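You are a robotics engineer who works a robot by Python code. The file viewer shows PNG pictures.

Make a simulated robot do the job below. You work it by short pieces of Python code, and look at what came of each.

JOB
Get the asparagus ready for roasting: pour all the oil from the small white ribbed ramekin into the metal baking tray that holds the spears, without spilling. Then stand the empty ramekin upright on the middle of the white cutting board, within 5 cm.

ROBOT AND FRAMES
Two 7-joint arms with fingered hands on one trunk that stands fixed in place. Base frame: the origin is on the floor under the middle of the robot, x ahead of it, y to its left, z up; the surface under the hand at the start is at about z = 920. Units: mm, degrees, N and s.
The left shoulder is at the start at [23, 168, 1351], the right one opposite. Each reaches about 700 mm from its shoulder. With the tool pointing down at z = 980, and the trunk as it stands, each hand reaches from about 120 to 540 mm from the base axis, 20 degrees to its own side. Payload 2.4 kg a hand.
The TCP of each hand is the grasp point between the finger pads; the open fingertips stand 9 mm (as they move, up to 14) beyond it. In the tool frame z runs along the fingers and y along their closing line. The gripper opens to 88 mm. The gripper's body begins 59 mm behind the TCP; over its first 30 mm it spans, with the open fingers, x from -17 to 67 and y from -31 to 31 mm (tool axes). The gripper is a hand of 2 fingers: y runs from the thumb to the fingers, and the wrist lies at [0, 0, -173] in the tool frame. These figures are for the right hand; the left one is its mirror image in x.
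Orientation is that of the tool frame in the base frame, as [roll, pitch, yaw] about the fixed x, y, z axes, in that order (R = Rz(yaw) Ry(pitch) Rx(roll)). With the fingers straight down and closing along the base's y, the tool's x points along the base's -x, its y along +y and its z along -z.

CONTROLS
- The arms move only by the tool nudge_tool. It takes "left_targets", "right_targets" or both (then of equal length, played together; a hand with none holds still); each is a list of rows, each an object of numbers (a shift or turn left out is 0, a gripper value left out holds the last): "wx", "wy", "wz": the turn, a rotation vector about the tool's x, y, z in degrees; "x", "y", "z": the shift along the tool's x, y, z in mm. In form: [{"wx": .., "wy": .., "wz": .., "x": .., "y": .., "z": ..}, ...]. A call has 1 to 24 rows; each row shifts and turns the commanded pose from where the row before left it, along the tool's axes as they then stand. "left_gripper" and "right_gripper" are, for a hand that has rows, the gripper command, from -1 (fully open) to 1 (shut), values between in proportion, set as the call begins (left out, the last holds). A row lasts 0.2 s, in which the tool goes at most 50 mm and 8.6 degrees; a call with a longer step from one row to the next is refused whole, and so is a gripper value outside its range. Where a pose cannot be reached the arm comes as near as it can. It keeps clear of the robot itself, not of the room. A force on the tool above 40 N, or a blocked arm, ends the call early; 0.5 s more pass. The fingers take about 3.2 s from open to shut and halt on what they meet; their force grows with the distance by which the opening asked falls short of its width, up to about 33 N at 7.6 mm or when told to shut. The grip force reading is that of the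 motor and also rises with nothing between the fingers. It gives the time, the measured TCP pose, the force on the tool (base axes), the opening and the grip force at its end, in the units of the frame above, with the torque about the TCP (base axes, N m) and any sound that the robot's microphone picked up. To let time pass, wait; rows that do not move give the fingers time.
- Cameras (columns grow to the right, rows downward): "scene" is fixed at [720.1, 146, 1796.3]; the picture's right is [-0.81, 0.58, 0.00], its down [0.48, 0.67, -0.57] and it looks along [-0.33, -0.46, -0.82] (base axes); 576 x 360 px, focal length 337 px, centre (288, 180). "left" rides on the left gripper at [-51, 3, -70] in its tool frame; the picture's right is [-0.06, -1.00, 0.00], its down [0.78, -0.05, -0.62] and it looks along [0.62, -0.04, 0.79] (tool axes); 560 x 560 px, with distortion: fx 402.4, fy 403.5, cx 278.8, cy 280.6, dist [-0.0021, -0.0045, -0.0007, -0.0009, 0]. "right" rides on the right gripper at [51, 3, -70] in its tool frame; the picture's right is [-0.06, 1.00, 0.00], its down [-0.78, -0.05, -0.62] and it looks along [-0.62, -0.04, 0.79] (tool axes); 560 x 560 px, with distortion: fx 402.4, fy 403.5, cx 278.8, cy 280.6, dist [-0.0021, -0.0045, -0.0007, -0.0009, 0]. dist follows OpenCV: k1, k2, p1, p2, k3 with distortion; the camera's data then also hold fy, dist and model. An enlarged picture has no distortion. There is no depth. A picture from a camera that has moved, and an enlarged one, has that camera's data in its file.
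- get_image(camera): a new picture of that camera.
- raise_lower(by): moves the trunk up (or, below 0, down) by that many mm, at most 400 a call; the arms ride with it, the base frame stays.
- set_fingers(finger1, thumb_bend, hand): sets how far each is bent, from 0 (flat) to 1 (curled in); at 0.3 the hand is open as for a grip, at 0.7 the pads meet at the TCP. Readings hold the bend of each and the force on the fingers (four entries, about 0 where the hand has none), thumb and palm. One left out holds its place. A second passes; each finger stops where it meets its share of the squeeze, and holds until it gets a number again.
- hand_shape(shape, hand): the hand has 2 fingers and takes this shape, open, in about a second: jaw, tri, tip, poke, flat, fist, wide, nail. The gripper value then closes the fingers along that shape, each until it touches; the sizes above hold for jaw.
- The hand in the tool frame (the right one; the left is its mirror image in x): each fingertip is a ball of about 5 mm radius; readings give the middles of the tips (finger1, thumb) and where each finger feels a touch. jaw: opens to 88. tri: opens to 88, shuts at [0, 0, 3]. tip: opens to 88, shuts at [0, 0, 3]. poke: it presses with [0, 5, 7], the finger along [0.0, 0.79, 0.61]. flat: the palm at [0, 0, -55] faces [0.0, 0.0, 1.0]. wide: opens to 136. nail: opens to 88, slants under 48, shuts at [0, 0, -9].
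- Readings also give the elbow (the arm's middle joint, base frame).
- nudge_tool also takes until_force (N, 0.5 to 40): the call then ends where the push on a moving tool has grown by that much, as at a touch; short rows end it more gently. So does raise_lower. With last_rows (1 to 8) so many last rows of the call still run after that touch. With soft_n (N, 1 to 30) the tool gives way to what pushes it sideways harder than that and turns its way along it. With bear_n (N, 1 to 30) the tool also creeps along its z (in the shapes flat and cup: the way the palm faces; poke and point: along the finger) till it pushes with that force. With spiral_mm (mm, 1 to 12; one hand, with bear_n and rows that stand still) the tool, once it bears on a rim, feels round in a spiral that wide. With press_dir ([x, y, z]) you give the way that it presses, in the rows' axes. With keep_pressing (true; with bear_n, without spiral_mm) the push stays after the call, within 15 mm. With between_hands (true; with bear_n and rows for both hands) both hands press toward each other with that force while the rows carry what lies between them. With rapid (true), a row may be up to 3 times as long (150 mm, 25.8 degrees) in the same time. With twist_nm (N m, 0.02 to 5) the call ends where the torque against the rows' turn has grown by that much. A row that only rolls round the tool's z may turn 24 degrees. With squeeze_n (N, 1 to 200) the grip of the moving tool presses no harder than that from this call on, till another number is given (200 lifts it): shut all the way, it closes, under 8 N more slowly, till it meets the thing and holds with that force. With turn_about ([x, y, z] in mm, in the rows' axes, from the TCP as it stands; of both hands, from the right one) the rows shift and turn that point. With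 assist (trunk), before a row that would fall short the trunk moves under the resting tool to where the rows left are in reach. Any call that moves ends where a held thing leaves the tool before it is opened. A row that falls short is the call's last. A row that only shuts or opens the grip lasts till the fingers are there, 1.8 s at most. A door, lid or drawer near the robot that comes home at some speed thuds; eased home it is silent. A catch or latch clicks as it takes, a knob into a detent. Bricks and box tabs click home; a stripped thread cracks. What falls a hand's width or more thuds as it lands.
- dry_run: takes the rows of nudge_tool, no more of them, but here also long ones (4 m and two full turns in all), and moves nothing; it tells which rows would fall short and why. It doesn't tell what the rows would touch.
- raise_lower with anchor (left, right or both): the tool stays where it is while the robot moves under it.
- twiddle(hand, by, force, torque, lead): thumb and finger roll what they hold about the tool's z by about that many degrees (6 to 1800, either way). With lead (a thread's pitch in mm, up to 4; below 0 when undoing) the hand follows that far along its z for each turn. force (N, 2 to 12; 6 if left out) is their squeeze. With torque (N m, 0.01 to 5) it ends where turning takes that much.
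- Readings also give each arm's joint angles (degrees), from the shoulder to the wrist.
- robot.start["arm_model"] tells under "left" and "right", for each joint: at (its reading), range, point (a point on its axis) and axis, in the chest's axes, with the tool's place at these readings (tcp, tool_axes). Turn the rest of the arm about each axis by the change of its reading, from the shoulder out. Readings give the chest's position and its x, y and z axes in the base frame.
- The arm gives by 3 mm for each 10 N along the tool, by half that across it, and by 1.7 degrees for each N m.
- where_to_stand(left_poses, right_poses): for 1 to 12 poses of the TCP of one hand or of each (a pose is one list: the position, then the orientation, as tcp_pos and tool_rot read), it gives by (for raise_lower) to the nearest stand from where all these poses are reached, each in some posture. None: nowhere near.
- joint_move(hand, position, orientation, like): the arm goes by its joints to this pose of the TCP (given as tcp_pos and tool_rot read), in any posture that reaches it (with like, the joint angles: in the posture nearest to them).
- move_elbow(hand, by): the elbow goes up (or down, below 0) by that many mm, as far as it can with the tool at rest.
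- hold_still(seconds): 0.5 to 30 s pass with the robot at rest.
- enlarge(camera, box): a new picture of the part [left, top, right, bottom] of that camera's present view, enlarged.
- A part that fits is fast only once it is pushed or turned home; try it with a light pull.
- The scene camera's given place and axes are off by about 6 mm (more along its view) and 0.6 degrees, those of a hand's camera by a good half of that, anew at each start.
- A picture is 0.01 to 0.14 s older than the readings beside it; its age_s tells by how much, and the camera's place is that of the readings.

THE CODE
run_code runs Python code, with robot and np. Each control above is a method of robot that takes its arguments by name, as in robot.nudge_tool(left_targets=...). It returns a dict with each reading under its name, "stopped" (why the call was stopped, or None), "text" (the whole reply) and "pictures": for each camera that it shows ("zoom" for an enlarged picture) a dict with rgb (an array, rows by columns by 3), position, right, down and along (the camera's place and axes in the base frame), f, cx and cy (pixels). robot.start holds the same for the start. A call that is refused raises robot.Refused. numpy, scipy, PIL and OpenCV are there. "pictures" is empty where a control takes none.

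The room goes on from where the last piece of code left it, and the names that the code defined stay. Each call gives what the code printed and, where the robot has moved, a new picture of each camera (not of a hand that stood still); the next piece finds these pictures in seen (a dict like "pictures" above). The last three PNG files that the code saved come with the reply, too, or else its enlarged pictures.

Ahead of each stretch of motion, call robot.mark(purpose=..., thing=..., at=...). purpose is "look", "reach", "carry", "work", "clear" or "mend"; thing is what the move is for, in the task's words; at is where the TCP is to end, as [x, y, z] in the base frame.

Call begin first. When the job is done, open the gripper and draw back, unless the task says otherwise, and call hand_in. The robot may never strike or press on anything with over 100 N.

Request:
begin()

```text
The code runs in /workdir/runs/start0.
t: 0.0
left_tcp_pos: [357.9, -23.9, 1278.6]
left_tool_rot: [179.9, -0.1, 180.0]
left_force: [-0.4, 0.9, -0.7]
left_torque: [0.0, -0.02, 0.0]
left_width: 87.9
left_grip_force: 0.0
left_shape: jaw
left_bend: [0.3, 0.3]
left_finger forces: [0.0, 0.1, 0.0, 0.0, 0.0, 0.0]
left_fingertips: [[0.3, 48.4, 2.9], [0.4, -49.9, 3.3]]
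left_joint angles: [97.8, 15.1, -77.3, 94.3, -82.0, 103.8, -9.0]
left_elbow: [289.7, 213.2, 1389.3]
right_tcp_pos: [297.8, -402.9, 1276.2]
right_tool_rot: [-179.9, -0.1, -180.0]
right_force: [0.0, 0.5, 0.6]
right_torque: [0.01, 0.02, -0.03]
right_width: 87.9
right_grip_force: 0.0
right_shape: jaw
right_bend: [0.3, 0.3]
right_finger forces: [0.0, 0.0, 0.1, 0.0, 0.1, 0.1]
right_fingertips: [[0.3, 49.5, 4.3], [0.1, -49.1, 2.2]]
right_joint angles: [50.9, 84.2, -25.6, 101.7, -88.7, 114.8, 105.5]
right_elbow: [70.4, -435.6, 1343.9]
trunk travel left (down, up): [-580.0, 270.0]
chest position: [7.5, -1.7, 1351.6]
chest axes: [[0.9999, 0.0004, -0.0167], [-0.0004, 1.0, 0.0017], [0.0167, -0.0017, 0.9999]]
at 0 s; pictures: scene, right, left
```

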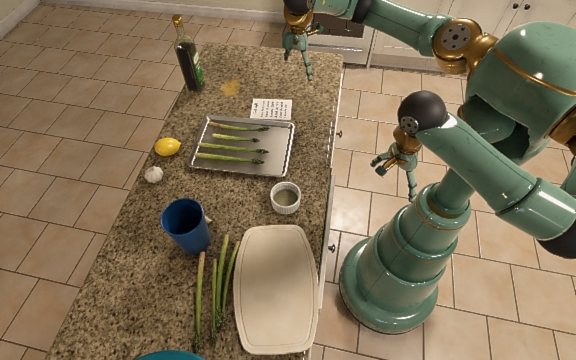

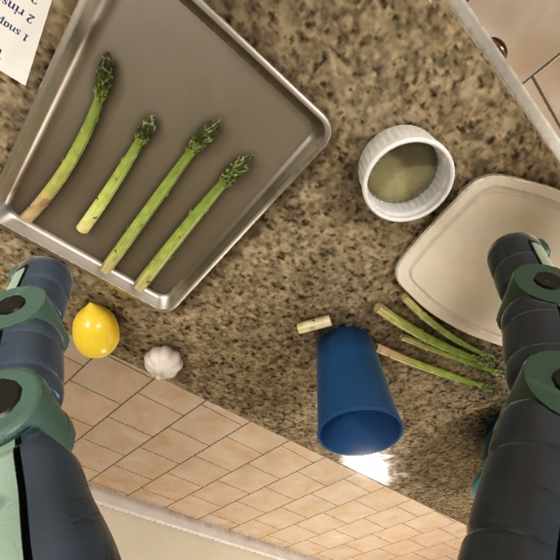

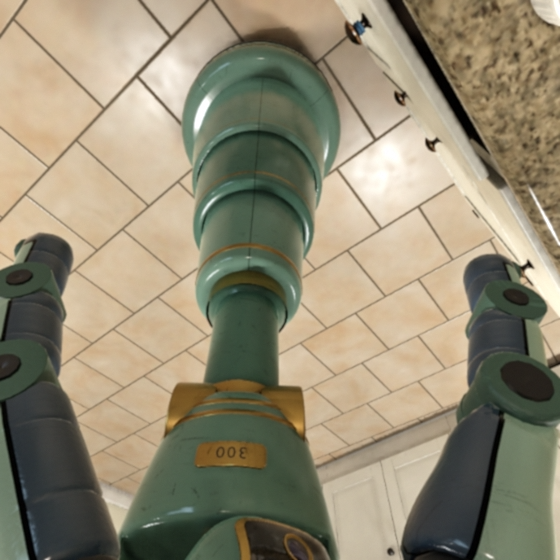

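```python
import json
from PIL import Image
S=robot.start
print(S.keys())
print(json.dumps(S['arm_model'],default=lambda o:o.tolist()))
for k,p in S['pictures'].items():
    print(k,{a:b for a,b in p.items() if a!='rgb'})
z1=robot.enlarge(camera='scene',box=[255,170,315,225])
z2=robot.enlarge(camera='right',box=[340,105,475,240])
z3=robot.enlarge(camera='scene',box=[140,80,360,360])
for z in (z1,z2,z3):
    p=z['pictures']['zoom']; print(p['rgb'].shape,{a:b for a,b in p.items() if a!='rgb'})
```

```text
dict_keys(['stopped', 'text', 't', 'left_tcp_pos', 'left_tool_rot', 'left_force', 'left_torque', 'left_width', 'left_grip_force', 'left_shape', 'left_bend', 'left_finger forces', 'left_fingertips', 'left_joint angles', 'left_elbow', 'right_tcp_pos', 'right_tool_rot', 'right_force', 'right_torque', 'right_width', 'right_grip_force', 'right_shape', 'right_bend', 'right_finger forces', 'right_fingertips', 'right_joint angles', 'right_elbow', 'trunk travel left (down, up)', 'chest position', 'chest axes', 'pictures', 'arm_model'])
{"left": {"at": [97.84, 15.09, -77.34, 94.33, -82.0, 103.78, -9.02], "range": [[-66.0, 170.0], [-23.0, 147.0], [-147.0, 147.0], [2.0, 144.0], [-164.0, 164.0], [-115.0, 115.0], [-172.0, 172.0]], "point": [[16.1, 106.0, 0.2], [16.1, 170.1, 0.1], [93.7, 191.2, 10.9], [280.7, 214.7, 43.3], [319.2, 143.3, 66.9], [344.4, -19.4, 108.2], [345.4, -19.5, 53.2]], "axis": [[0.0, -1.0, 0.0017], [-0.1392, 0.0017, 0.9903], [-0.9561, -0.2606, -0.1339], [0.1923, -0.2132, -0.9579], [-0.1482, 0.9586, -0.2431], [0.9874, 0.1572, 0.018], [-0.0186, 0.0023, 0.9998]], "slides": [false, false, false, false, false, false, false], "tcp": [347.6, -19.8, -64.9], "tool_axes": [[-0.9998, -0.0004, -0.0186], [-0.0003, 1.0, -0.0023], [0.0186, -0.0023, -0.9998]]}, "right": {"at": [50.92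, 84.22, -25.59, 101.69, -88.75, 114.82, 105.54], "range": [[-66.0, 170.0], [-23.0, 147.0], [-147.0, 147.0], [2.0, 144.0], [-164.0, 164.0], [-115.0, 115.0], [-172.0, 172.0]], "point": [[16.1, -101.5, 0.5], [16.1, -165.6, 0.6], [22.5, -246.3, -4.4], [62.0, -433.4, -4.2], [138.4, -440.4, 31.3], [285.4, -398.8, 105.2], [286.4, -398.9, 50.2]], "axis": [[0.0, -1.0, 0.0017], [-0.6281, -0.0013, -0.7781], [0.0784, -0.995, -0.0616], [-0.4268, -0.0893, 0.8999], [0.8664, 0.2448, 0.4353], [-0.2685, 0.9633, -0.0074], [0.0184, -0.0026, -0.9998]], "slides": [false, false, false, false, false, false, false], "tcp": [288.6, -399.3, -67.8], "tool_axes": [[-0.9998, -0.0006, -0.0184], [-0.0006, 1.0, -0.0026], [0.0184, -0.0026, -0.9998]]}}
scene {'position': array([ 720.1,  146. , 1796.3]), 'right': array([-0.8141,  0.5808,  0.    ]), 'down': array([ 0.4791,  0.6715, -0.5653]), 'along': array([-0.3283, -0.4602, -0.8249]), 'f': 337.0, 'cx': 288.0, 'cy': 180.0, 'age_s': 0.056}
right {'position': array([ 245. , -400.4, 1347.5]), 'right': array([ 6.150e-02,  9.981e-01, -1.000e-04]), 'down': array([ 0.7851, -0.0483,  0.6175]), 'along': array([ 0.6163, -0.038 , -0.7866]), 'f': 402.4, 'cx': 278.8, 'cy': 280.6, 'fy': 403.5, 'dist': array([-0.0021, -0.0045, -0.0007, -0.0009,  0.    ]), 'model': 'radial', 'age_s': 0.038}
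left {'position': array([ 407. ,  -19.7, 1350.2]), 'right': array([ 0.0627, -0.998 , -0.0017]), 'down': array([-0.7838, -0.0503,  0.619 ]), 'along': array([-0.6178, -0.0375, -0.7854]), 'f': 402.4, 'cx': 278.8, 'cy': 280.6, 'fy': 403.5, 'dist': array([-0.0021, -0.0045, -0.0007, -0.0009,  0.    ]), 'model': 'radial', 'age_s': 0.028}
(360, 576, 3) {'position': array([ 720.1,  146. , 1796.3]), 'right': array([-0.8141,  0.5808,  0.    ]), 'down': array([ 0.4791,  0.6715, -0.5653]), 'along': array([-0.3283, -0.4602, -0.8249]), 'f': 2205.6, 'cx': 307.6, 'cy': 65.5, 'age_s': 0.056}
(560, 560, 3) {'position': array([ 245. , -400.4, 1347.5]), 'right': array([ 6.150e-02,  9.981e-01, -1.000e-04]), 'down': array([ 0.7851, -0.0483,  0.6175]), 'along': array([ 0.6163, -0.038 , -0.7866]), 'f': 1662.7, 'cx': -252.9, 'cy': 725.8, 'age_s': 0.038}
(360, 576, 3) {'position': array([ 720.1,  146. , 1796.3]), 'right': array([-0.8141,  0.5808,  0.    ]), 'down': array([ 0.4791,  0.6715, -0.5653]), 'along': array([-0.3283, -0.4602, -0.8249]), 'f': 433.2, 'cx': 336.9, 'cy': 128.6, 'age_s': 0.056}
at 0 s; pictures: 002_zoom.png, 003_zoom.png, 004_zoom.png
```

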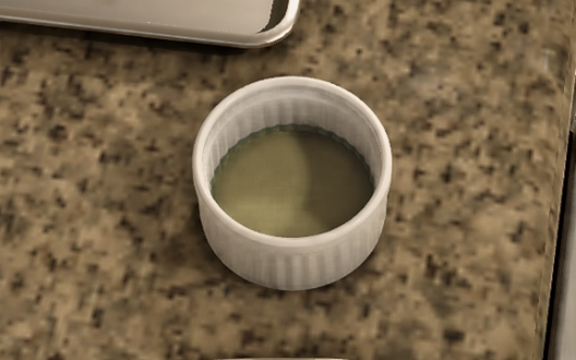

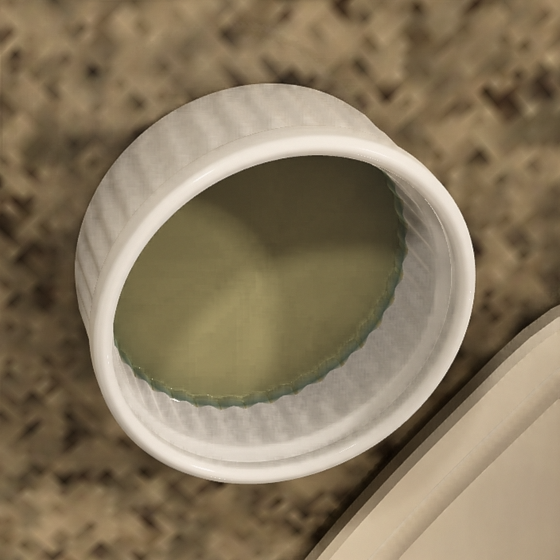

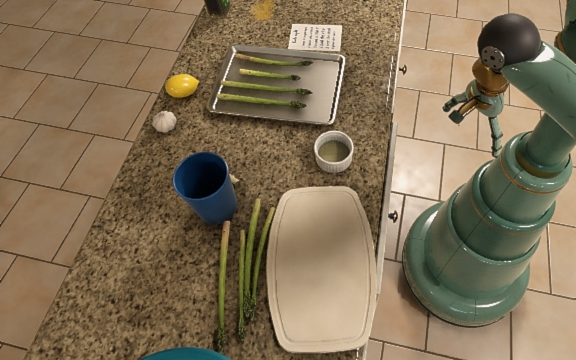

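```python
import cv2
from scipy.optimize import least_squares
from scipy.spatial.transform import Rotation as Rot
def ray(p,u,v):
    fy=p.get('fy',p['f'])
    x=(u-p['cx'])/p['f']; y=(v-p['cy'])/fy
    if 'dist' in p and p['dist'] is not None:
        K=np.array([[p['f'],0,p['cx']],[0,fy,p['cy']],[0,0,1]])
        x,y=cv2.undistortPoints(np.array([[[u,v]]],float),K,np.array(p['dist'],float))[0,0]
    d=np.array(p['right'])*x+np.array(p['down'])*y+np.array(p['along'])
    return np.array(p['position'],float),d/np.linalg.norm(d)
def onz(p,u,v,z):
    o,d=ray(p,u,v); return o+d*(z-o[2])/d[2]
def proj(p,X):
    X=np.atleast_2d(X)-np.array(p['position'])
    z=X@p['along']
    return np.c_[p['cx']+p['f']*(X@p['right'])/z, p['cy']+p.get('fy',p['f'])*(X@p['down'])/z]
def tri(*obs):
    A=np.zeros((3,3));b=np.zeros(3);rs=[]
    for p,u,v in obs:
        o,d=ray(p,u,v);M=np.eye(3)-np.outer(d,d);A+=M;b+=M@o;rs.append((o,M))
    X=np.linalg.solve(A,b)
    return X,[np.linalg.norm(M@(X-o)) for o,M in rs]
np.set_printoptions(precision=1,suppress=True)
ps=S['pictures']['scene'];pr=S['pictures']['right']
Z1=z1['pictures']['zoom'];Z2=z2['pictures']['zoom'];Z3=z3['pictures']['zoom']
rim1=[(193,165),(293,75),(392,160),(292,247),(220,104),(365,103),(222,220),(363,220)]
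rim2=[(89,345),(240,483),(475,275),(322,134),(150,209),(430,180),(407,415),(130,440)]
def fitc(obs,x0):
    def f(x):
        r=[]
        for p,pts in obs:
            for u,v in pts:
                r.append(np.linalg.norm(onz(p,u,v,x[2])[:2]-x[:2])-x[3])
        return r
    s=least_squares(f,x0);return s.x,s.fun
print(fitc([(Z1,rim1),(Z2,rim2)],[400,-280,960,40]))
print(fitc([(Z1,rim1)],[400,-280,960,40]))
zs=[robot.enlarge(camera='scene',box=[180,105,310,185]),robot.enlarge(camera='scene',box=[215,215,335,360]),robot.enlarge(camera='right',box=[0,0,340,340])]
Z4,Z5,Z6=[z['pictures']['zoom'] for z in zs]
```

```text
(array([ 425.1, -280.7,  966.8,   44.8]), array([-1.7, -0.3,  0.2,  0.4, -2. , -0.3, -1.5,  0.1,  1.9,  1. ,  0.7,
       -0.1,  0.6, -1. ,  0.4,  1.6]))
(array([ 720.1,  146. , 1796.3,    0. ]), array([-0.,  0., -0.,  0., -0., -0., -0., -0.]))
at 0 s; pictures: 005_zoom.png, 006_zoom.png, 007_zoom.png
```

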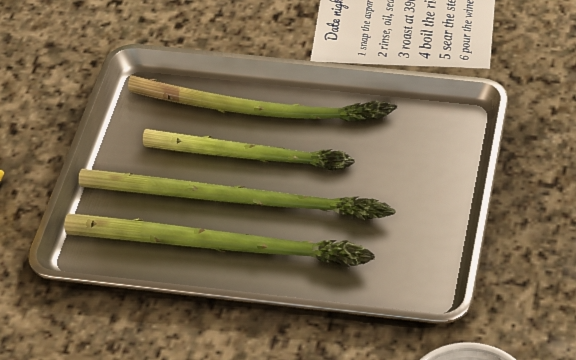

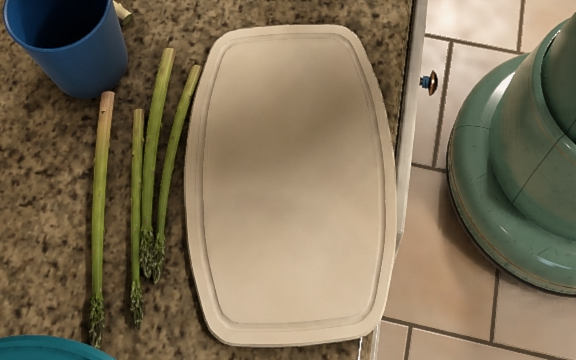

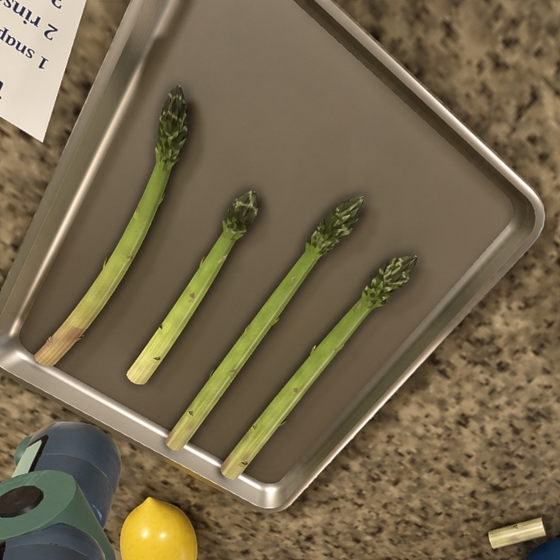

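```python
print('tip4',tri((Z4,374,258),(Z6,416,257)))
print('tip3',tri((Z4,395,211),(Z6,362,196)))
print('tip2',tri((Z4,354,162),(Z6,252,190)))
print('tip1',tri((Z4,397,106),(Z6,180,85)))
print('paper corner',tri((Z4,311,61),(Z6,44,142)))
print('tray corner near',tri((Z4,463,319),(Z6,544,215)))
print('tray corner far',tri((Z4,33,273),(Z6,280,511)))
print('garlic',tri((ps,153,174),(pr,163,362)))
for n,uv in dict(a=(463,319),b=(33,273),c=(115,46),d=(505,82)).items(): print(n,onz(Z4,*uv,940))
for n,uv in dict(a=(218,36),b=(352,28),c=(375,333),d=(215,340),l=(184,180),r=(398,190),t=(285,24),bt=(290,347)).items(): print(n,onz(Z5,*uv,930))
def topview(p,z,x0=100,x1=900,y0=-800,y1=300,s=1):
    xs=np.arange(x1,x0,-s);ys=np.arange(y1,y0,-s)
    X,Y=np.meshgrid(xs,ys,indexing='ij')
    uv=proj(p,np.c_[X.ravel(),Y.ravel(),np.full(X.size,z)]).astype(np.float32)
    im=cv2.remap(p['rgb'],uv[:,0].reshape(X.shape),uv[:,1].reshape(X.shape),cv2.INTER_CUBIC)
    for x in range(x0,x1+1,100):
        r=int((x1-x)/s);cv2.line(im,(0,r),(im.shape[1],r),(255,255,0),1);cv2.putText(im,str(x),(2,r-2),0,0.4,(255,255,255))
    for y in range(y0,y1+1,100):
        c=int((y1-y)/s);cv2.line(im,(c,0),(c,im.shape[0]),(255,255,0),1);cv2.putText(im,str(y),(c+2,12),0,0.4,(255,255,255))
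    return im
Image.fromarray(topview(ps,928)).save('top.png')
```

```text
tip4 (array([ 400. , -436.2,  933.8]), [np.float64(1.8167339973189869), np.float64(1.8167339973190686)])
tip3 (array([ 361.7, -465.8,  930.4]), [np.float64(1.4016620709807657), np.float64(1.401662070980652)])
tip2 (array([ 356.2, -534.1,  919.5]), [np.float64(2.742390468728851), np.float64(2.742390468728877)])
tip1 (array([ 297.5, -560.3,  922.1]), [np.float64(1.6618621939394673), np.float64(1.6618621939392528)])
paper corner (array([ 322.6, -653.3,  912.9]), [np.float64(3.7944778362280367), np.float64(3.7944778362278586)])
tray corner near (array([ 378.6, -354.8,  933. ]), [np.float64(1.9766147752209136), np.float64(1.9766147752207641)])
tray corner far (array([ 608. , -569.7,  935.6]), [np.float64(4.3180320377847545), np.float64(4.318032037784875)])
garlic (array([ 709.8, -603.1,  937.2]), [np.float64(4.635740742082597), np.float64(4.635740742082605)])
a [ 380.2 -349.2  940. ]
b [ 607.6 -560.8  940. ]
c [ 453.4 -729.7  940. ]
d [ 222.1 -516.1  940. ]
a [ 569.  -266.7  930. ]
b [ 438.5 -186.1  930. ]
c [609.9  79.4 930. ]
d [734.6  -2.3 930. ]
l [ 683.2 -147.5  930. ]
r [510.1 -11.5 930. ]
t [ 498.2 -234.9  930. ]
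bt [681.1  43.  930. ]
at 0 s; pictures: top.png
```

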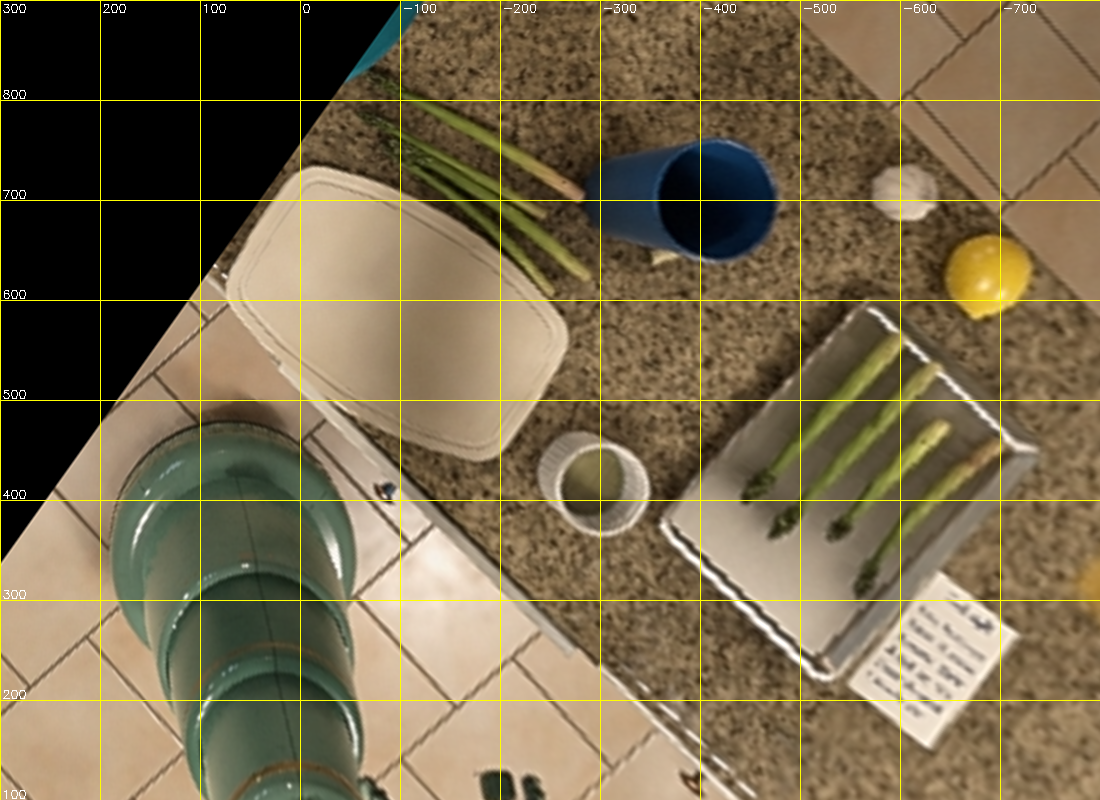

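```python
a=robot.enlarge(camera='scene',box=[360,135,440,205])
b=robot.enlarge(camera='scene',box=[265,5,335,90])
c=robot.enlarge(camera='right',box=[0,230,330,560])
```

```text
at 0 s; pictures: 008_zoom.png, 009_zoom.png, 010_zoom.png
```

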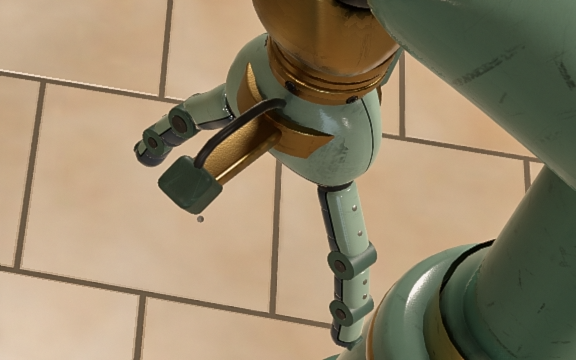

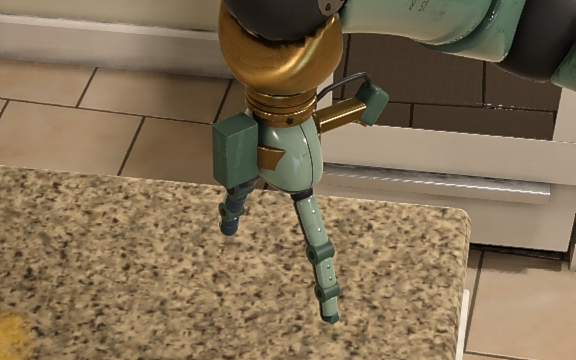

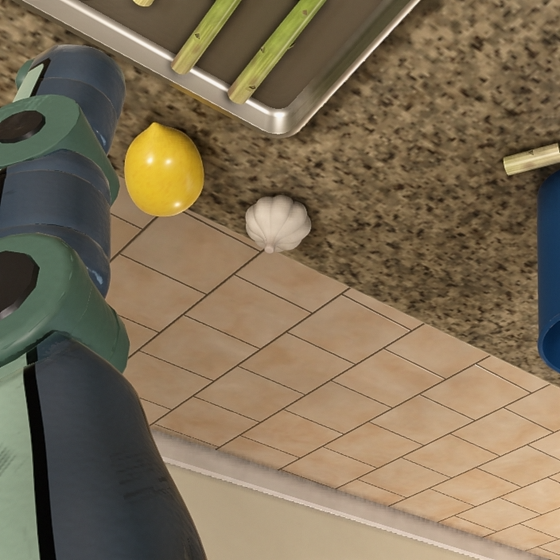

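```python
A,B,C=[z['pictures']['zoom'] for z in (a,b,c)]
def Rm(rpy): return Rot.from_euler('xyz',rpy,degrees=True).as_matrix()
def intool(p,u,v,pos,rpy,ax=0,val=0):
    o,d=ray(p,u,v);R=Rm(rpy);o=R.T@(o-np.array(pos));d=R.T@d
    return o+d*(val-o[ax])/d[ax]
RP,RR=S['right_tcp_pos'],S['right_tool_rot'];LP,LR=S['left_tcp_pos'],S['left_tool_rot']
for n,uv in dict(thumb_dj=(10,305),thumb_mj=(-5,398),f_dj=(548,281),f_mj=(570,378)).items(): print(n,intool(pr,*uv,RP,RR,0,7))
for n,uv in dict(thumb_tip=(45,258),th_in1=(72,280),th_in2=(66,340),th_in3=(64,400),th_in4=(88,480),th_in5=(122,560),f_tip=(515,234),fi1=(488,260),fi2=(501,320),fi3=(503,370),fi4=(484,450),fi5=(462,560)).items(): print(n,intool(pr,*uv,RP,RR,0,0))
for n,uv in dict(base=(301,195),mj=(320,251),dj=(328,292),tip=(331,322)).items(): print('R',n,intool(B,*uv,RP,RR,0,0))
for n,uv in dict(base=(336,188),mj=(350,260),dj=(352,308),tip=(348,345),tip2=(145,160),dj2=(155,140),mj2=(185,120)).items(): print('L',n,intool(A,*uv,LP,LR,0,0))
for n,uv in dict(b1=(213,122),b2=(227,137),b3=(258,120),b4=(213,178),b5=(228,191),b6=(257,177),cam=(374,105),w=(280,60),wl=(220,30),wr=(337,45)).items(): print('box',n,intool(B,*uv,RP,RR,1,0),intool(B,*uv,RP,RR,1,12))
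print(proj(B,np.array(RP)),proj(B,np.array(RP)+Rm(RR)@[0,49,3]),proj(B,np.array(RP)+Rm(RR)@[0,-49,3]))
print(proj(A,np.array(LP)),proj(A,np.array(LP)+Rm(LR)@[0,49,3]),proj(A,np.array(LP)+Rm(LR)@[0,-49,3]))
print(proj(pr,np.array(RP)+Rm(RR)@[0,49,3]),proj(pr,np.array(RP)+Rm(RR)@[0,-50,3]))
```

```text
thumb_dj [  7.  -49.6 -16.1]
thumb_mj [  7.  -40.8 -36.5]
f_dj [  7.   46.5 -16.7]
f_mj [  7.   38.9 -37.1]
thumb_tip [  0.  -58.    9.5]
th_in1 [  0.  -47.3   0. ]
th_in2 [  0.  -40.8 -18.7]
th_in3 [  0.  -35.5 -32.2]
th_in4 [  0.  -26.6 -45.2]
th_in5 [  0.  -19.  -54.7]
f_tip [ 0.  54.7  9.2]
fi1 [ 0.  44.6 -0.4]
fi2 [  0.   39.5 -18.6]
fi3 [  0.   35.1 -29.8]
fi4 [  0.   26.9 -42.9]
fi5 [  0.   19.5 -55.5]
R base [  0.   16.3 -51.3]
R mj [  0.   35.1 -27. ]
R dj [ 0.  44.1 -5.5]
R tip [ 0.  48.4 12.3]
L base [  0.   16.9 -54.2]
L mj [  0.   32.5 -30.4]
L dj [  0.   41.2 -11.2]
L tip [ 0.  46.4  6.5]
L tip2 [  0.  -55.2   8.7]
L dj2 [  0.  -53.9  -5.1]
L mj2 [  0.  -44.9 -26.5]
box b1 [ -45.7    0.  -102.4] [ -53.9   12.  -111.6]
box b2 [-37.1   0.  -90.9] [ -45.5   12.  -100.4]
box b3 [-17.5   0.  -93.2] [ -26.3   12.  -102.6]
box b4 [-46.2   0.  -70.9] [-54.4  12.  -80.7]
box b5 [-36.7   0.  -59.3] [-45.1  12.  -69.4]
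box b6 [-17.6   0.  -60.2] [-26.5  12.  -70.3]
box cam [ 61.1   0.  -73.3] [ 50.6  12.  -83.1]
box w [  -4.2    0.  -121.1] [ -13.3   12.  -129.9]
box wl [ -40.8    0.  -148.5] [ -49.1   12.  -156.7]
box wr [  32.4    0.  -116.8] [  22.5   12.  -125.6]
[[280.7 259.4]] [[332.5 309.2]] [[231.3 220.9]]
[[256.7 245.4]] [[356.6 345. ]] [[159.7 161.7]]
[[502.6 250.2]] [[ 65.9 272.6]]
at 0 s; pictures: none, as the robot has not moved
```

```python
def circ(c,r,z,n=200):
    t=np.linspace(0,2*np.pi,n);return np.c_[c[0]+r*np.cos(t),c[1]+r*np.sin(t),np.full(n,z)]
bot2=[(75,275),(88,213),(120,158),(170,112),(220,90),(270,83),(320,91),(350,104)]
oil2=[(118,350),(145,385),(200,405),(250,404),(310,385),(360,345),(395,295),(407,240),(398,190)]
def f(x):
    c=x[:2];r=[]
    for u,v in rim2: r.append(np.linalg.norm(onz(Z2,u,v,x[2])[:2]-c)-x[3])
    for u,v in bot2: r.append(np.linalg.norm(onz(Z2,u,v,921)[:2]-c)-x[4])
    for u,v in oil2: r.append(np.linalg.norm(onz(Z2,u,v,x[5])[:2]-c)-x[6])
    return r
s=least_squares(f,[425,-280,965,44,40,935,37]);print(s.x,s.fun)
def Rg(psi,al):
    p,a=np.radians([psi,al])
    z=np.array([np.cos(a)*np.cos(p),np.cos(a)*np.sin(p),-np.sin(a)])
    x=np.array([np.sin(a)*np.cos(p),np.sin(a)*np.sin(p),np.cos(a)])
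    return np.c_[x,np.cross(z,x),z]
def rpy(R): return Rot.from_matrix(R).as_euler('xyz',degrees=True)
def P6(p,R): return [float(v) for v in list(p)+list(rpy(R))]
AM=S['arm_model']['right']
def fk(q,dz=0,full=False):
    R=np.eye(3);t=np.zeros(3);pts=[]
    for i in range(7):
        p=np.array(AM['point'][i]);ax=np.array(AM['axis'][i]);ax=ax/np.linalg.norm(ax)
        pts.append(R@p+t)
        Ri=Rot.from_rotvec(ax*np.radians(q[i]-AM['at'][i])).as_matrix()
        t=t+R@(p-Ri@p);R=R@Ri
    Cc=np.array(S['chest axes']).T;c0=np.array(S['chest position'])+[0,0,dz]
    P=c0+Cc@(R@np.array(AM['tcp'])+t);RR_=Cc@R@np.array(AM['tool_axes']).T
    if full: return P,RR_,[c0+Cc@p for p in pts]
    return P,RR_
lo,hi=np.array(AM['range']).T
def ik(p,R,q0,dz=0):
    def f(q):
        P,Q=fk(q,dz);return np.r_[P-p,200*Rot.from_matrix(Q.T@R).as_rotvec(),0.01*(q-q0)]
    s=least_squares(f,np.clip(q0,lo+1,hi-1),bounds=(lo,hi));return s.x,np.linalg.norm(s.fun[:6])
poses=[([425,-281,945],Rg(15,30)),([310,-535,990],Rg(47,30)),([320,-520,1005],Rg(47,90)),([330,-508,1008],Rg(47,150)),([590,-90,957],Rg(15,30))]
print(robot.where_to_stand(right_poses=[P6(*p) for p in poses])['text'])
for dz in (0,-60,-120):
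    q=np.array([30,30,-10,80,0,0,0.])
    for p,R in poses:
        q,e=ik(np.array(p,float),R,q,dz);print(dz,q,round(e,1),fk(q,dz,True)[2][3])
```

```text
[ 426.9 -280.2  964.1   45.8   43.6  934.    39.2] [ 0.9 -0.1  0.4 -0.3 -0.  -1.1 -0.2  0.4 -0.1 -0.6 -0.4  0.3  0.3  0.2
  0.   0.2 -0.6  0.5 -0.1 -0.4  0.1 -0.2  0.4  0.2  0.2]
by: None
0 [ -0.3  18.2  10.   78.5  65.6 -33.7  33. ] 0.0 [  46.  -256.3 1095.9]
0 [ 25.7  52.7  30.1  12.1  79.2 -88.6 -31. ] 43.9 [ 109.6 -390.8 1223.1]
0 [ 23.9  49.4   5.7  51.5  41.  -89.2  11.5] 0.0 [ 117.1 -374.2 1202.2]
0 [ 53.8  29.6 -42.   12.1   1.9 -90.9  31.5] 9.4 [ 230.9 -284.8 1220.9]
0 [ 48.4  -5.3   9.7  13.2  71.  -10.1   1. ] 0.7 [ 241.1 -146.9 1189.9]
-60 [ -2.6  19.9  12.5  93.8  53.9 -42.2  50.3] 0.0 [  35.3 -264.9 1038.3]
-60 [ 30.8  57.6  23.5  12.1  83.3 -95.3 -26.6] 24.4 [ 113.3 -401.4 1186.8]
-60 [ 22.3  56.4   4.   61.8  48.9 -97.3  17.5] 0.0 [ 103.5 -393.6 1164.2]
-60 [  48.5   39.4  -37.    38.5    1.2 -109.6   26.7] 0.0 [ 201.  -325.9 1160.3]
-60 [ 35.1  -3.8  -2.5  52.6  17.8 -28.8  67.4] 0.0 [ 198.2 -148.2 1084.2]
-120 [ -1.2  19.4  17.  105.4  47.9 -54.1  59.4] 0.0 [  41.  -264.7  978.6]
-120 [  39.2   61.    28.7   12.2   72.6 -103.   -22. ] 9.0 [ 116.9 -410.1 1153. ]
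-120 [  26.8   56.8   10.3   67.1   44.5 -109.3   16.9] 0.0 [ 111.2 -396.1 1114.1]
-120 [  68.6   53.8  -82.7   53.6   41.1 -115.    38.8] 0.0 [ 193.4 -369.3 1166.4]
-120 [ 40.2  13.9 -33.5  67.4  17.7 -37.1 104.8] 0.0 [ 210.3 -217.6 1040.7]
at 0 s; pictures: scene
```

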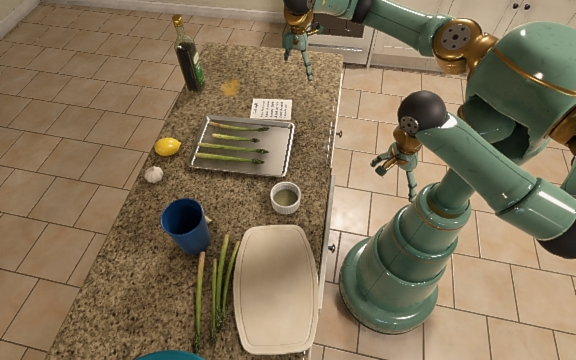

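```python
TC=np.array([416,-540.]);TU=np.array([0.733,-0.68]);TV=np.array([0.68,0.733])
def pourpose(lip,psi,th,al=30,lh=52,lv=21.5):
    t=np.radians(th);h=lh*np.cos(t)+lv*np.sin(t);v=-lh*np.sin(t)+lv*np.cos(t)
    d=np.array([np.cos(np.radians(psi)),np.sin(np.radians(psi)),0])
    return np.array(lip)-h*d-[0,0,v],Rg(psi,al+th)
def ikm(p,R,q0,dz):
    mid=(lo+hi)/2;hw=(hi-lo)/2
    def f(q):
        P,Q=fk(q,dz);return np.r_[P-p,200*Rot.from_matrix(Q.T@R).as_rotvec(),0.003*(q-q0),0.5*((q-mid)/hw)**5]
    s=least_squares(f,np.clip(q0,lo+1,hi-1),bounds=(lo,hi));return s.x,np.linalg.norm(s.fun[:6])
L=TC-92*TU-35*TV;print(L)
for dz in (-70,-100):
  for p0,p1 in ((20,50),(30,50),(25,60),(38,38)):
    q=np.array([10,40,10,70,50,-60,20.]);print(dz,p0,p1)
    for th in (0,30,45,60,90,105,120):
        p,R=pourpose([*L,max(958,950+45*np.cos(np.radians(th)))],p0+(p1-p0)*th/120,th)
        q,e=ikm(p,R,q,dz);print('  ',th,q,round(e,1),p)
```

```text
[ 324.8 -503.1]
-70 20 50
   0 [ -8.9  40.   51.1  61.7  91.4 -77.4   6.2] 0.0 [ 275.9 -520.9  973.5]
   30 [-16.9  58.9  34.4  69.6  84.6 -77.9  25.1] 0.0 [ 275.3 -528.9  996.4]
   45 [-15.3  71.6  18.   70.2  85.7 -76.8  32.2] 0.0 [ 280.3 -530.1 1003.4]
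   60 [  9.2  75.7 -10.5  69.2  77.4 -83.3  37.3] 0.0 [ 288.2 -528.7 1006.8]
   90 [ 54.9  67.3 -63.7  63.6  59.2 -98.1  42.5] 0.0 [ 308.9 -517.6 1010. ]
   105 [  75.6   59.9 -100.4   59.1   63.9  -98.5   47.1] 0.0 [ 319.7 -508.4 1013.8]
   120 [  78.1   49.5 -115.2   52.4   63.4 -101.8   48.7] 0.0 [ 329.5 -497.4 1013.8]
-70 30 50
   0 [ -0.3  50.1  40.7  41.5  97.4 -85.1  -7.7] 0.0 [ 279.7 -529.1  973.5]
   30 [-11.6  63.8  25.8  61.   91.1 -78.9  14.4] 0.0 [ 279.1 -535.1  996.4]
   45 [ -8.8  74.    9.4  65.4  89.6 -76.7  23.7] 0.0 [ 283.5 -534.7 1003.4]
   60 [ 13.   76.  -14.7  67.5  78.1 -82.9  31.5] 0.0 [ 290.6 -531.8 1006.8]
   90 [ 54.5  67.9 -63.7  65.   58.7 -97.3  41. ] 0.0 [ 309.6 -518.3 1010. ]
   105 [ 75.4  60.5 -99.9  60.4  63.  -98.4  46.7] 0.0 [ 319.8 -508.5 1013.8]
   120 [  78.    49.5 -115.1   52.4   63.3 -101.8   48.7] 0.0 [ 329.5 -497.4 1013.8]
-70 25 60
   0 [ -5.9  44.9  47.   52.8  94.7 -81.   -0.2] 0.0 [ 277.6 -525.1  973.5]
   30 [-12.6  62.9  27.7  62.5  89.7 -78.9  16.2] 0.0 [ 278.4 -534.1  996.4]
   45 [ -7.6  73.6   9.1  64.9  89.  -77.3  22.8] 0.0 [ 283.9 -535.2 1003.4]
   60 [ 14.4  75.5 -15.4  66.6  77.6 -83.2  28.5] 0.0 [ 291.9 -533.2 1006.8]
   90 [ 50.9  68.9 -59.7  68.3  56.  -96.   36.7] 0.0 [ 311.3 -519.9 1010. ]
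   105 [ 72.2  64.  -94.9  68.1  56.6 -97.5  43.7] 0.0 [ 320.6 -509.1 1013.8]
   120 [  78.5   55.6 -113.1   66.2   54.9 -101.    49.1] 0.0 [ 328.5 -496.7 1013.8]
-70 38 38
   0 [ 22.7  58.3  24.4  12.1  92.9 -92.8 -25.3] 5.5 [ 283.8 -535.1  973.5]
   30 [ -7.1  64.6  22.2  57.1  91.4 -80.8   9.9] 0.0 [ 280.8 -537.4  996.4]
   45 [ -8.1  74.1   8.7  65.   89.8 -76.8  23. ] 0.0 [ 283.8 -535.1 1003.4]
   60 [ 11.9  76.4 -14.3  68.2  78.6 -82.5  34. ] 0.0 [ 289.6 -530.6 1006.8]
   90 [ 58.2  66.7 -68.1  61.1  62.1 -98.3  45.7] 0.0 [ 307.8 -516.3 1010. ]
   105 [  76.8   55.9 -103.5   49.8   69.9  -99.5   48.8] 0.0 [ 319.  -507.6 1013.8]
   120 [  72.1   38.1 -110.6   23.6   67.6 -102.9   40.6] 0.0 [ 330.6 -498.6 1013.8]
-100 20 50
   0 [-11.5  40.9  53.1  68.2  91.9 -78.4  12.4] 0.0 [ 275.9 -520.9  973.5]
   30 [-21.   61.7  38.8  73.2  87.  -80.   28.5] 0.0 [ 275.3 -528.9  996.4]
   45 [-21.8  74.6  25.6  73.   88.1 -79.3  34.3] 0.0 [ 280.3 -530.1 1003.4]
   60 [  8.1  79.6  -8.5  71.8  80.5 -85.8  38.6] 0.0 [ 288.2 -528.7 1006.8]
   90 [  62.    70.2  -69.1   67.    61.9 -101.1   42.8] 0.0 [ 308.9 -517.6 1010. ]
   105 [  83.8   62.2 -106.7   63.5   66.4 -101.1   47.2] 0.0 [ 319.7 -508.4 1013.8]
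   120 [  85.4   52.2 -120.    58.5   65.4 -104.5   49.2] 0.0 [ 329.5 -497.4 1013.8]
-100 30 50
   0 [ -5.7  50.7  43.8  50.8  99.4 -85.2  -0.5] 0.0 [ 279.7 -529.1  973.5]
   30 [-17.2  67.   30.7  64.9  94.  -80.4  17.8] 0.0 [ 279.1 -535.1  996.4]
   45 [-17.5  78.4  17.   68.4  93.9 -77.7  25.7] 0.0 [ 283.5 -534.7 1003.4]
   60 [ 12.6  79.4 -12.7  70.1  80.5 -85.8  32.7] 0.0 [ 290.6 -531.8 1006.8]
   90 [  61.4   70.7  -68.8   68.3   61.3 -100.4   41.2] 0.0 [ 309.6 -518.3 1010. ]
   105 [  83.6   62.7 -106.2   64.7   65.5 -101.    46.8] 0.0 [ 319.8 -508.5 1013.8]
   120 [  85.4   52.2 -119.9   58.5   65.3 -104.5   49.2] 0.0 [ 329.5 -497.4 1013.8]
-100 25 60
   0 [ -9.4  45.6  49.3  60.2  95.8 -81.7   6.3] 0.0 [ 277.6 -525.1  973.5]
   30 [-17.9  66.   32.4  66.3  92.5 -80.5  19.7] 0.0 [ 278.4 -534.1  996.4]
   45 [-16.3  78.5  15.9  67.9  94.  -77.9  24.8] 0.0 [ 283.9 -535.2 1003.4]
   60 [ 14.5  79.  -14.   69.2  80.  -86.2  29.7] 0.0 [ 291.9 -533.2 1006.8]
   90 [ 57.5  71.8 -64.3  71.4  58.5 -99.2  36.7] 0.0 [ 311.3 -519.9 1010. ]
   105 [  80.8   66.3 -101.4   72.    59.2 -100.1   43.3] 0.0 [ 320.6 -509.1 1013.8]
   120 [  85.9   58.  -117.7   71.2   56.7 -103.7   48.7] 0.0 [ 328.5 -496.7 1013.8]
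-100 38 38
   0 [ 11.3  59.   27.2  27.4 101.3 -93.2 -15.2] 0.0 [ 283.8 -535.1  973.5]
   30 [-13.5  68.6  26.3  61.3  95.8 -81.4  13.5] 0.0 [ 280.8 -537.4  996.4]
   45 [-16.7  78.6  16.1  68.   94.2 -77.7  25. ] 0.0 [ 283.8 -535.1 1003.4]
   60 [ 11.3  79.9 -12.2  70.8  81.1 -85.3  35.1] 0.0 [ 289.6 -530.6 1006.8]
   90 [  65.6   69.5  -73.9   64.6   64.8 -101.3   46.1] 0.0 [ 307.8 -516.3 1010. ]
   105 [  84.7   58.4 -109.8   54.9   72.6 -102.1   49.5] 0.0 [ 319.  -507.6 1013.8]
   120 [  80.9   43.9 -119.3   37.    73.  -106.2   45.2] 0.0 [ 330.6 -498.6 1013.8]
at 0 s; pictures: none, as the robot has not moved
```

```python
DZ=-80
C0=np.array([426,-280.5])
def hd(psi): return np.array([np.cos(np.radians(psi)),np.sin(np.radians(psi)),0])
PSI=10
Rgr=Rg(PSI,30);Pgr=np.r_[C0,943]-7*hd(PSI)
Ppre=Pgr-95*Rgr[:,2]+[0,0,25]
qg,e=ik(Pgr,Rgr,np.array([0,30,5,95,55,-45,50.]),DZ);print(qg,e,fk(qg,DZ,True)[2][3])
qp,e=ik(Ppre,Rgr,qg,DZ);print(qp,e,Ppre,fk(qp,DZ,True)[2][3])
q0=np.array(AM['at'])
for t in np.linspace(0,1,11):
    P,R,pts=fk(q0+(qp-q0)*t,DZ,True);print(round(t,1),P,(R[:,2]*100).round(),(R[:,0]*100).round(),'elbow',pts[3],'wrist',pts[5])
print('bottle',onz(ps,193,85,920),'cup',onz(ps,195,240,920))
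```

```text
[ -4.9  19.   13.  100.9  43.9 -42.8  62.4] 0.0016700100174831412 [  25.1 -261.3 1016.7]
[-21.1  20.9  26.9 126.5  49.  -54.5  69.4] 0.001302350355411888 [ 338.1 -296.  1015.5] [ -46.1 -275.2 1032.2]
0.0 [ 295.1 -400.8 1198.3] [   0.   -0. -100.] [-100.   -0.   -0.] elbow [  69.6 -435.1 1265.6] wrist [ 294.8 -400.6 1371.3]
0.1 [ 335.8 -311.2 1185.3] [ 14.  38. -91.] [-96. -18. -23.] elbow [  87.6 -429.6 1240.8] wrist [ 311.  -377.7 1343.1]
0.2 [ 354.8 -230.  1202.6] [ 20.  74. -64.] [-88. -14. -44.] elbow [  99.2 -421.5 1212.2] wrist [ 320.1 -358.2 1313.6]
0.3 [ 364.3 -179.7 1242.5] [ 24.  94. -24.] [-84.   8. -54.] elbow [ 103.7 -410.8 1181.2] wrist [ 322.6 -342.5 1283.7]
0.4 [ 376.5 -170.5 1285.4] [33. 93. 18.] [-82.  38. -44.] elbow [ 100.7 -397.6 1149.7] wrist [ 319.2 -330.7 1254. ]
0.5 [ 396.  -197.8 1308.4] [49. 72. 48.] [-77.  62. -15.] elbow [  90.4 -382.1 1119.1] wrist [ 310.4 -322.8 1224.9]
0.6 [ 418.1 -245.1 1295.5] [70. 42. 57.] [-64.  73.  25.] elbow [  73.1 -364.4 1091.2] wrist [ 296.4 -318.4 1196.7]
0.7 [ 431.4 -291.3 1244.3] [89. 15. 43.] [-41.  67.  62.] elbow [  49.6 -344.7 1067.4] wrist [ 277.4 -316.8 1169.6]
0.8 [ 424.9 -319.  1166.9] [99. -1. 13.] [-11.  49.  87.] elbow [  21.  -323.1 1049. ] wrist [ 253.3 -317.5 1144.3]
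0.9 [ 393.2 -319.9 1083.7] [ 98.  -0. -22.] [21. 27. 94.] elbow [ -11.4 -299.9 1037.1] wrist [ 224.3 -319.5 1121.5]
1.0 [ 338.1 -296.  1015.5] [ 85.  15. -50.] [49.  9. 87.] elbow [ -46.1 -275.2 1032.2] wrist [ 190.5 -322.1 1102.1]
bottle [ 412.2 -924.7  920. ] cup [ 702.7 -328.3  920. ]
at 0 s; pictures: none, as the robot has not moved
```

```python
def show(r,keys=('t','stopped','right_tcp_pos','right_tool_rot','right_force','right_torque','right_width','right_grip_force','right_bend','right_finger forces','right_fingertips','right_joint angles','right_elbow','chest position')):
    for k in keys: print(k,r.get(k))
    for k in r:
        if 'touch' in k or 'sound' in k: print(k,r[k])
qp,e=ik(Ppre,Rgr,np.array([-20,33,15,125,50,-55,70.]),DZ);print(qp,e)
robot.mark(purpose='reach',thing='small white ribbed ramekin',at=[float(v) for v in Pgr])
r=robot.raise_lower(by=DZ);print(r['stopped'],r['chest position'],r['chest axes'],r['left_tcp_pos'])
r=robot.hand_shape(shape='wide',hand='right')
r=robot.joint_move(hand='right',position=[float(v) for v in Ppre],orientation=[float(v) for v in rpy(Rgr)],like=[float(v) for v in qp])
print(r['text'])
```

```text
[-23.8  26.   24.7 126.5  48.5 -49.9  74.4] 0.0004396670158436521
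None [10.8, -1.2, 1269.6] [[0.9995, 0.0001, -0.0329], [0.0, 1.0, 0.0017], [0.0329, -0.0017, 0.9995]] [357.0, -23.8, 1200.2]
t: 6.7
left_tcp_pos: [356.9, -24.7, 1199.2]
left_tool_rot: [179.9, -0.1, 180.0]
left_force: [0.2, -0.7, -1.4]
left_torque: [0.02, 0.01, 0.01]
left_width: 87.9
left_grip_force: 0.1
left_shape: jaw
left_bend: [0.3, 0.3]
left_finger forces: [0.0, 0.0, 0.0, 0.0, 0.0, 0.1]
left_fingertips: [[0.3, 48.4, 2.9], [0.4, -49.9, 3.3]]
left_joint angles: [97.3, 14.7, -75.5, 95.0, -83.0, 105.4, -8.0]
left_elbow: [294.4, 209.9, 1304.1]
right_tcp_pos: [339.3, -296.6, 1014.9]
right_tool_rot: [179.9, -60.1, 9.9]
right_force: [0.4, -0.1, 0.0]
right_torque: [0.01, -0.03, 0.03]
right_width: 135.8
right_grip_force: 0.0
right_shape: wide
right_bend: [0.0, 0.0]
right_finger forces: [0.0, 0.0, 0.0, 0.0, 0.0, 0.1]
right_fingertips: [[0.7, 72.7, -13.6], [-0.4, -73.0, -14.2]]
right_joint angles: [-24.2, 25.2, 25.5, 128.0, 48.4, -49.9, 74.4]
right_elbow: [-55.5, -292.8, 1045.1]
trunk travel left (down, up): [-500.0, 350.0]
chest position: [10.2, -2.9, 1272.1]
chest axes: [[0.9995, 0.0, -0.0323], [0.0, 1.0, 0.001], [0.0323, -0.001, 0.9995]]
at 7 s; pictures: scene, right, left
```

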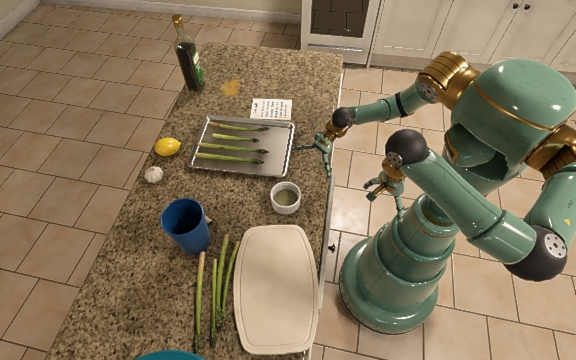

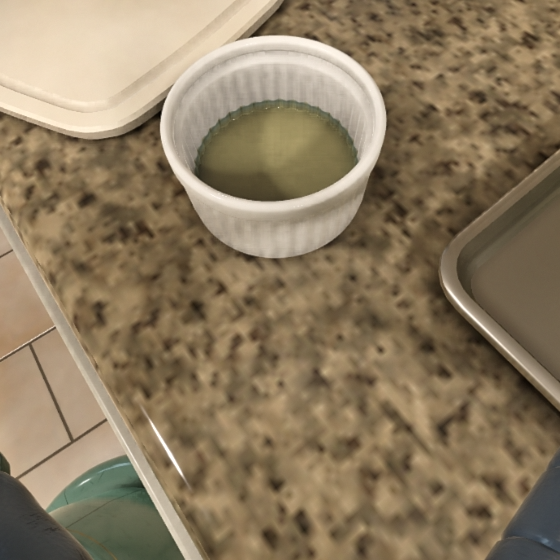

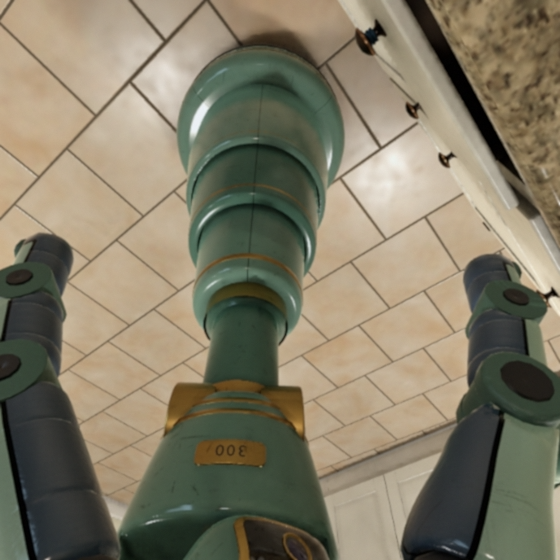

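```python
cur=r
p2=seen['right'];print({a:b for a,b in p2.items() if a!='rgb'})
za=robot.enlarge(camera='right',box=[145,20,400,275])['pictures']['zoom']
zb=robot.enlarge(camera='scene',box=[280,100,376,185])['pictures']['zoom']
rim3=[(160,125),(275,35),(386,120),(272,213),(193,62),(355,61),(195,190),(352,188)]
print(fitc([(p2,rim3),(Z2,rim2)],[400,-280,960,40]))
print(fitc([(p2,rim3),(Z1,rim1)],[400,-280,960,40]))
print('tray corner',tri((p2,439,272),(Z6,544,215)))
```

```text
{'position': array([ 303.6, -304.7, 1095.3]), 'right': array([ 0.1, -1. , -0.1]), 'down': array([-0.9, -0.1, -0.4]), 'along': array([ 0.4,  0.1, -0.9]), 'f': 402.4, 'cx': 278.8, 'cy': 280.6, 'fy': 403.5, 'dist': array([-0., -0., -0., -0.,  0.]), 'model': 'radial', 'age_s': 0.02}
(array([ 425.7, -279.6,  967.3,   46. ]), array([ 2.2,  0.7, -1.6,  0.3,  3. , -1.6,  0.9,  0.3,  1.8, -0.8, -1.6,
       -0.6,  0.8, -2.4, -2.2,  0.7]))
(array([ 424.5, -278.4,  968.9,   45. ]), array([ 1.1,  0.4,  0.4,  1.3,  1.9, -0.5,  0.9,  2.1, -0.2, -0.4, -1.9,
       -0.1, -0.8, -1.8, -0.7, -1.6]))
tray corner (array([ 380.7, -356. ,  930.1]), [np.float64(0.33985498743908227), np.float64(0.33985498743914616)])
at 7 s; pictures: 017_zoom.png, 018_zoom.png
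```

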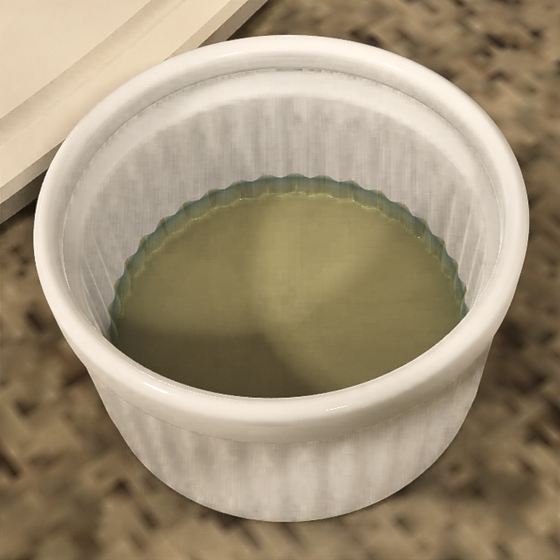

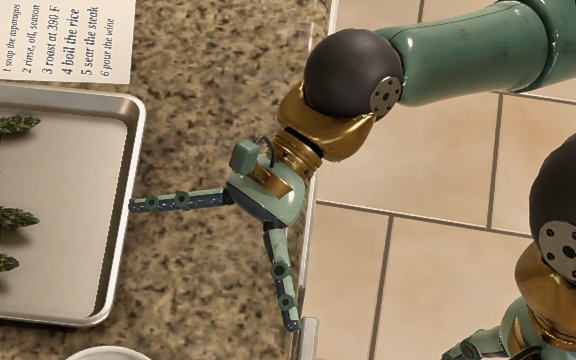

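```python
def rect(p,z,x0,x1,y0,y1,s=1.):
    xs=np.arange(x0,x1,s);ys=np.arange(y0,y1,s)
    X,Y=np.meshgrid(xs,ys,indexing='ij')
    uv=proj(p,np.c_[X.ravel(),Y.ravel(),np.full(X.size,z)]).astype(np.float32)
    return cv2.remap(cv2.cvtColor(p['rgb'],cv2.COLOR_RGB2GRAY),uv[:,0].reshape(X.shape),uv[:,1].reshape(X.shape),cv2.INTER_CUBIC)
def match(pa,pb,x,y,z=920,h=16,m=16,s=0.5):
    T=cv2.GaussianBlur(rect(pa,z,x-h,x+h,y-h,y+h,s),(0,0),2);I=cv2.GaussianBlur(rect(pb,z,x-h-m,x+h+m,y-h-m,y+h+m,s),(0,0),2)
    R=cv2.matchTemplate(I,T,cv2.TM_CCOEFF_NORMED);_,sc,_,(j,i)=cv2.minMaxLoc(R)
    return np.array([i*s-m,j*s-m]),sc
for x,y in [(340,-290),(350,-230),(345,-325),(385,-200),(450,-365),(490,-370),(500,-400),(530,-380)]:
    d,sc=match(p2,pr,x,y);d2,sc2=match(p2,Z1 if abs(y+280)<110 and x<500 else Z3,x,y)
    X,e=tri((p2,*proj(p2,[x,y,920])[0]),(pr,*proj(pr,[x+d[0],y+d[1],920])[0]))
    print(x,y,d,round(sc,2),X,np.round(e,1),'scene',d2,round(sc2,2))
rim4=[(33,235),(283,35),(529,218),(100,104),(180,52),(400,57),(485,122),(57,322),(505,305)]
bot4=[(290,522),(200,503),(150,466),(380,503),(440,462)]
oil4=[(290,175),(200,197),(135,255),(110,325),(380,195),(440,245),(466,305)]
for zt in (962,964,966):
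    def f(x):
        c=x[:2];r=[]
        for u,v in rim4: r.append(np.linalg.norm(onz(za,u,v,zt)[:2]-c)-x[2])
        for u,v in bot4: r.append(np.linalg.norm(onz(za,u,v,x[6])[:2]-c)-x[3])
        for u,v in oil4: r.append(np.linalg.norm(onz(za,u,v,x[4])[:2]-c)-x[5])
        r.append(0.05*(x[6]-920))
        return r
    s=least_squares(f,[425,-280,44,40,935,37,920]);print(zt,s.x,s.fun)
```

```text
340 -290 [ 1. -3.] 0.97 [ 343.9 -288.7  903.9] [0.6 0.6] scene [ 1.5 -3. ] 0.96
350 -230 [ 1. -4.] 0.98 [ 331.7 -261.7  993.2] [1.1 1.1] scene [ 0.5 -5.5] 0.97
345 -325 [ 0.5 -2.5] 0.84 [ 347.1 -326.   911.9] [0.2 0.2] scene [ 1.  -1.5] 0.84
385 -200 [ 0.5 -5.5] 0.98 [ 378.9 -210.9  935.8] [1.8 1.8] scene [-1. -7.] 0.97
450 -365 [-1. -3.] 0.98 [ 451.8 -366.9  916.5] [1.2 1.2] scene [-2.5  0. ] 0.98
490 -370 [-1.5 -3.5] 1.0 [ 491.4 -372.1  917.2] [1.6 1.6] scene [-4.  0.] 0.98
500 -400 [-1.5 -3.5] 0.99 [ 501.3 -402.5  917.6] [1.6 1.6] scene [-4. -1.] 0.96
530 -380 [-2. -4.] 0.99 [ 530.9 -382.4  918. ] [2. 2.] scene [-5. -1.] 0.97
962 [ 430.5 -276.6   48.1   45.   931.2   40.3  913.8] [-0.1  0.2  0.3  0.   1.2 -0.6 -1.5 -0.1  0.5 -0.2 -0.4 -0.8  0.4  1.1
  0.3  0.3 -0.3  0.1 -0.3 -0.5  0.3 -0.3]
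964 [ 428.6 -277.    47.4   44.3  933.7   39.7  916.4] [-0.1  0.2  0.3  0.   1.2 -0.6 -1.5 -0.1  0.5 -0.3 -0.4 -0.7  0.4  1.
  0.3  0.3 -0.3  0.1 -0.3 -0.5  0.3 -0.2]
966 [ 426.7 -277.4   46.7   43.6  936.1   39.1  919. ] [-0.1  0.2  0.3  0.   1.2 -0.6 -1.4 -0.1  0.5 -0.3 -0.4 -0.7  0.3  1.
  0.3  0.3 -0.3  0.1 -0.3 -0.5  0.3 -0.1]
at 7 s; pictures: none, as the robot has not moved
```

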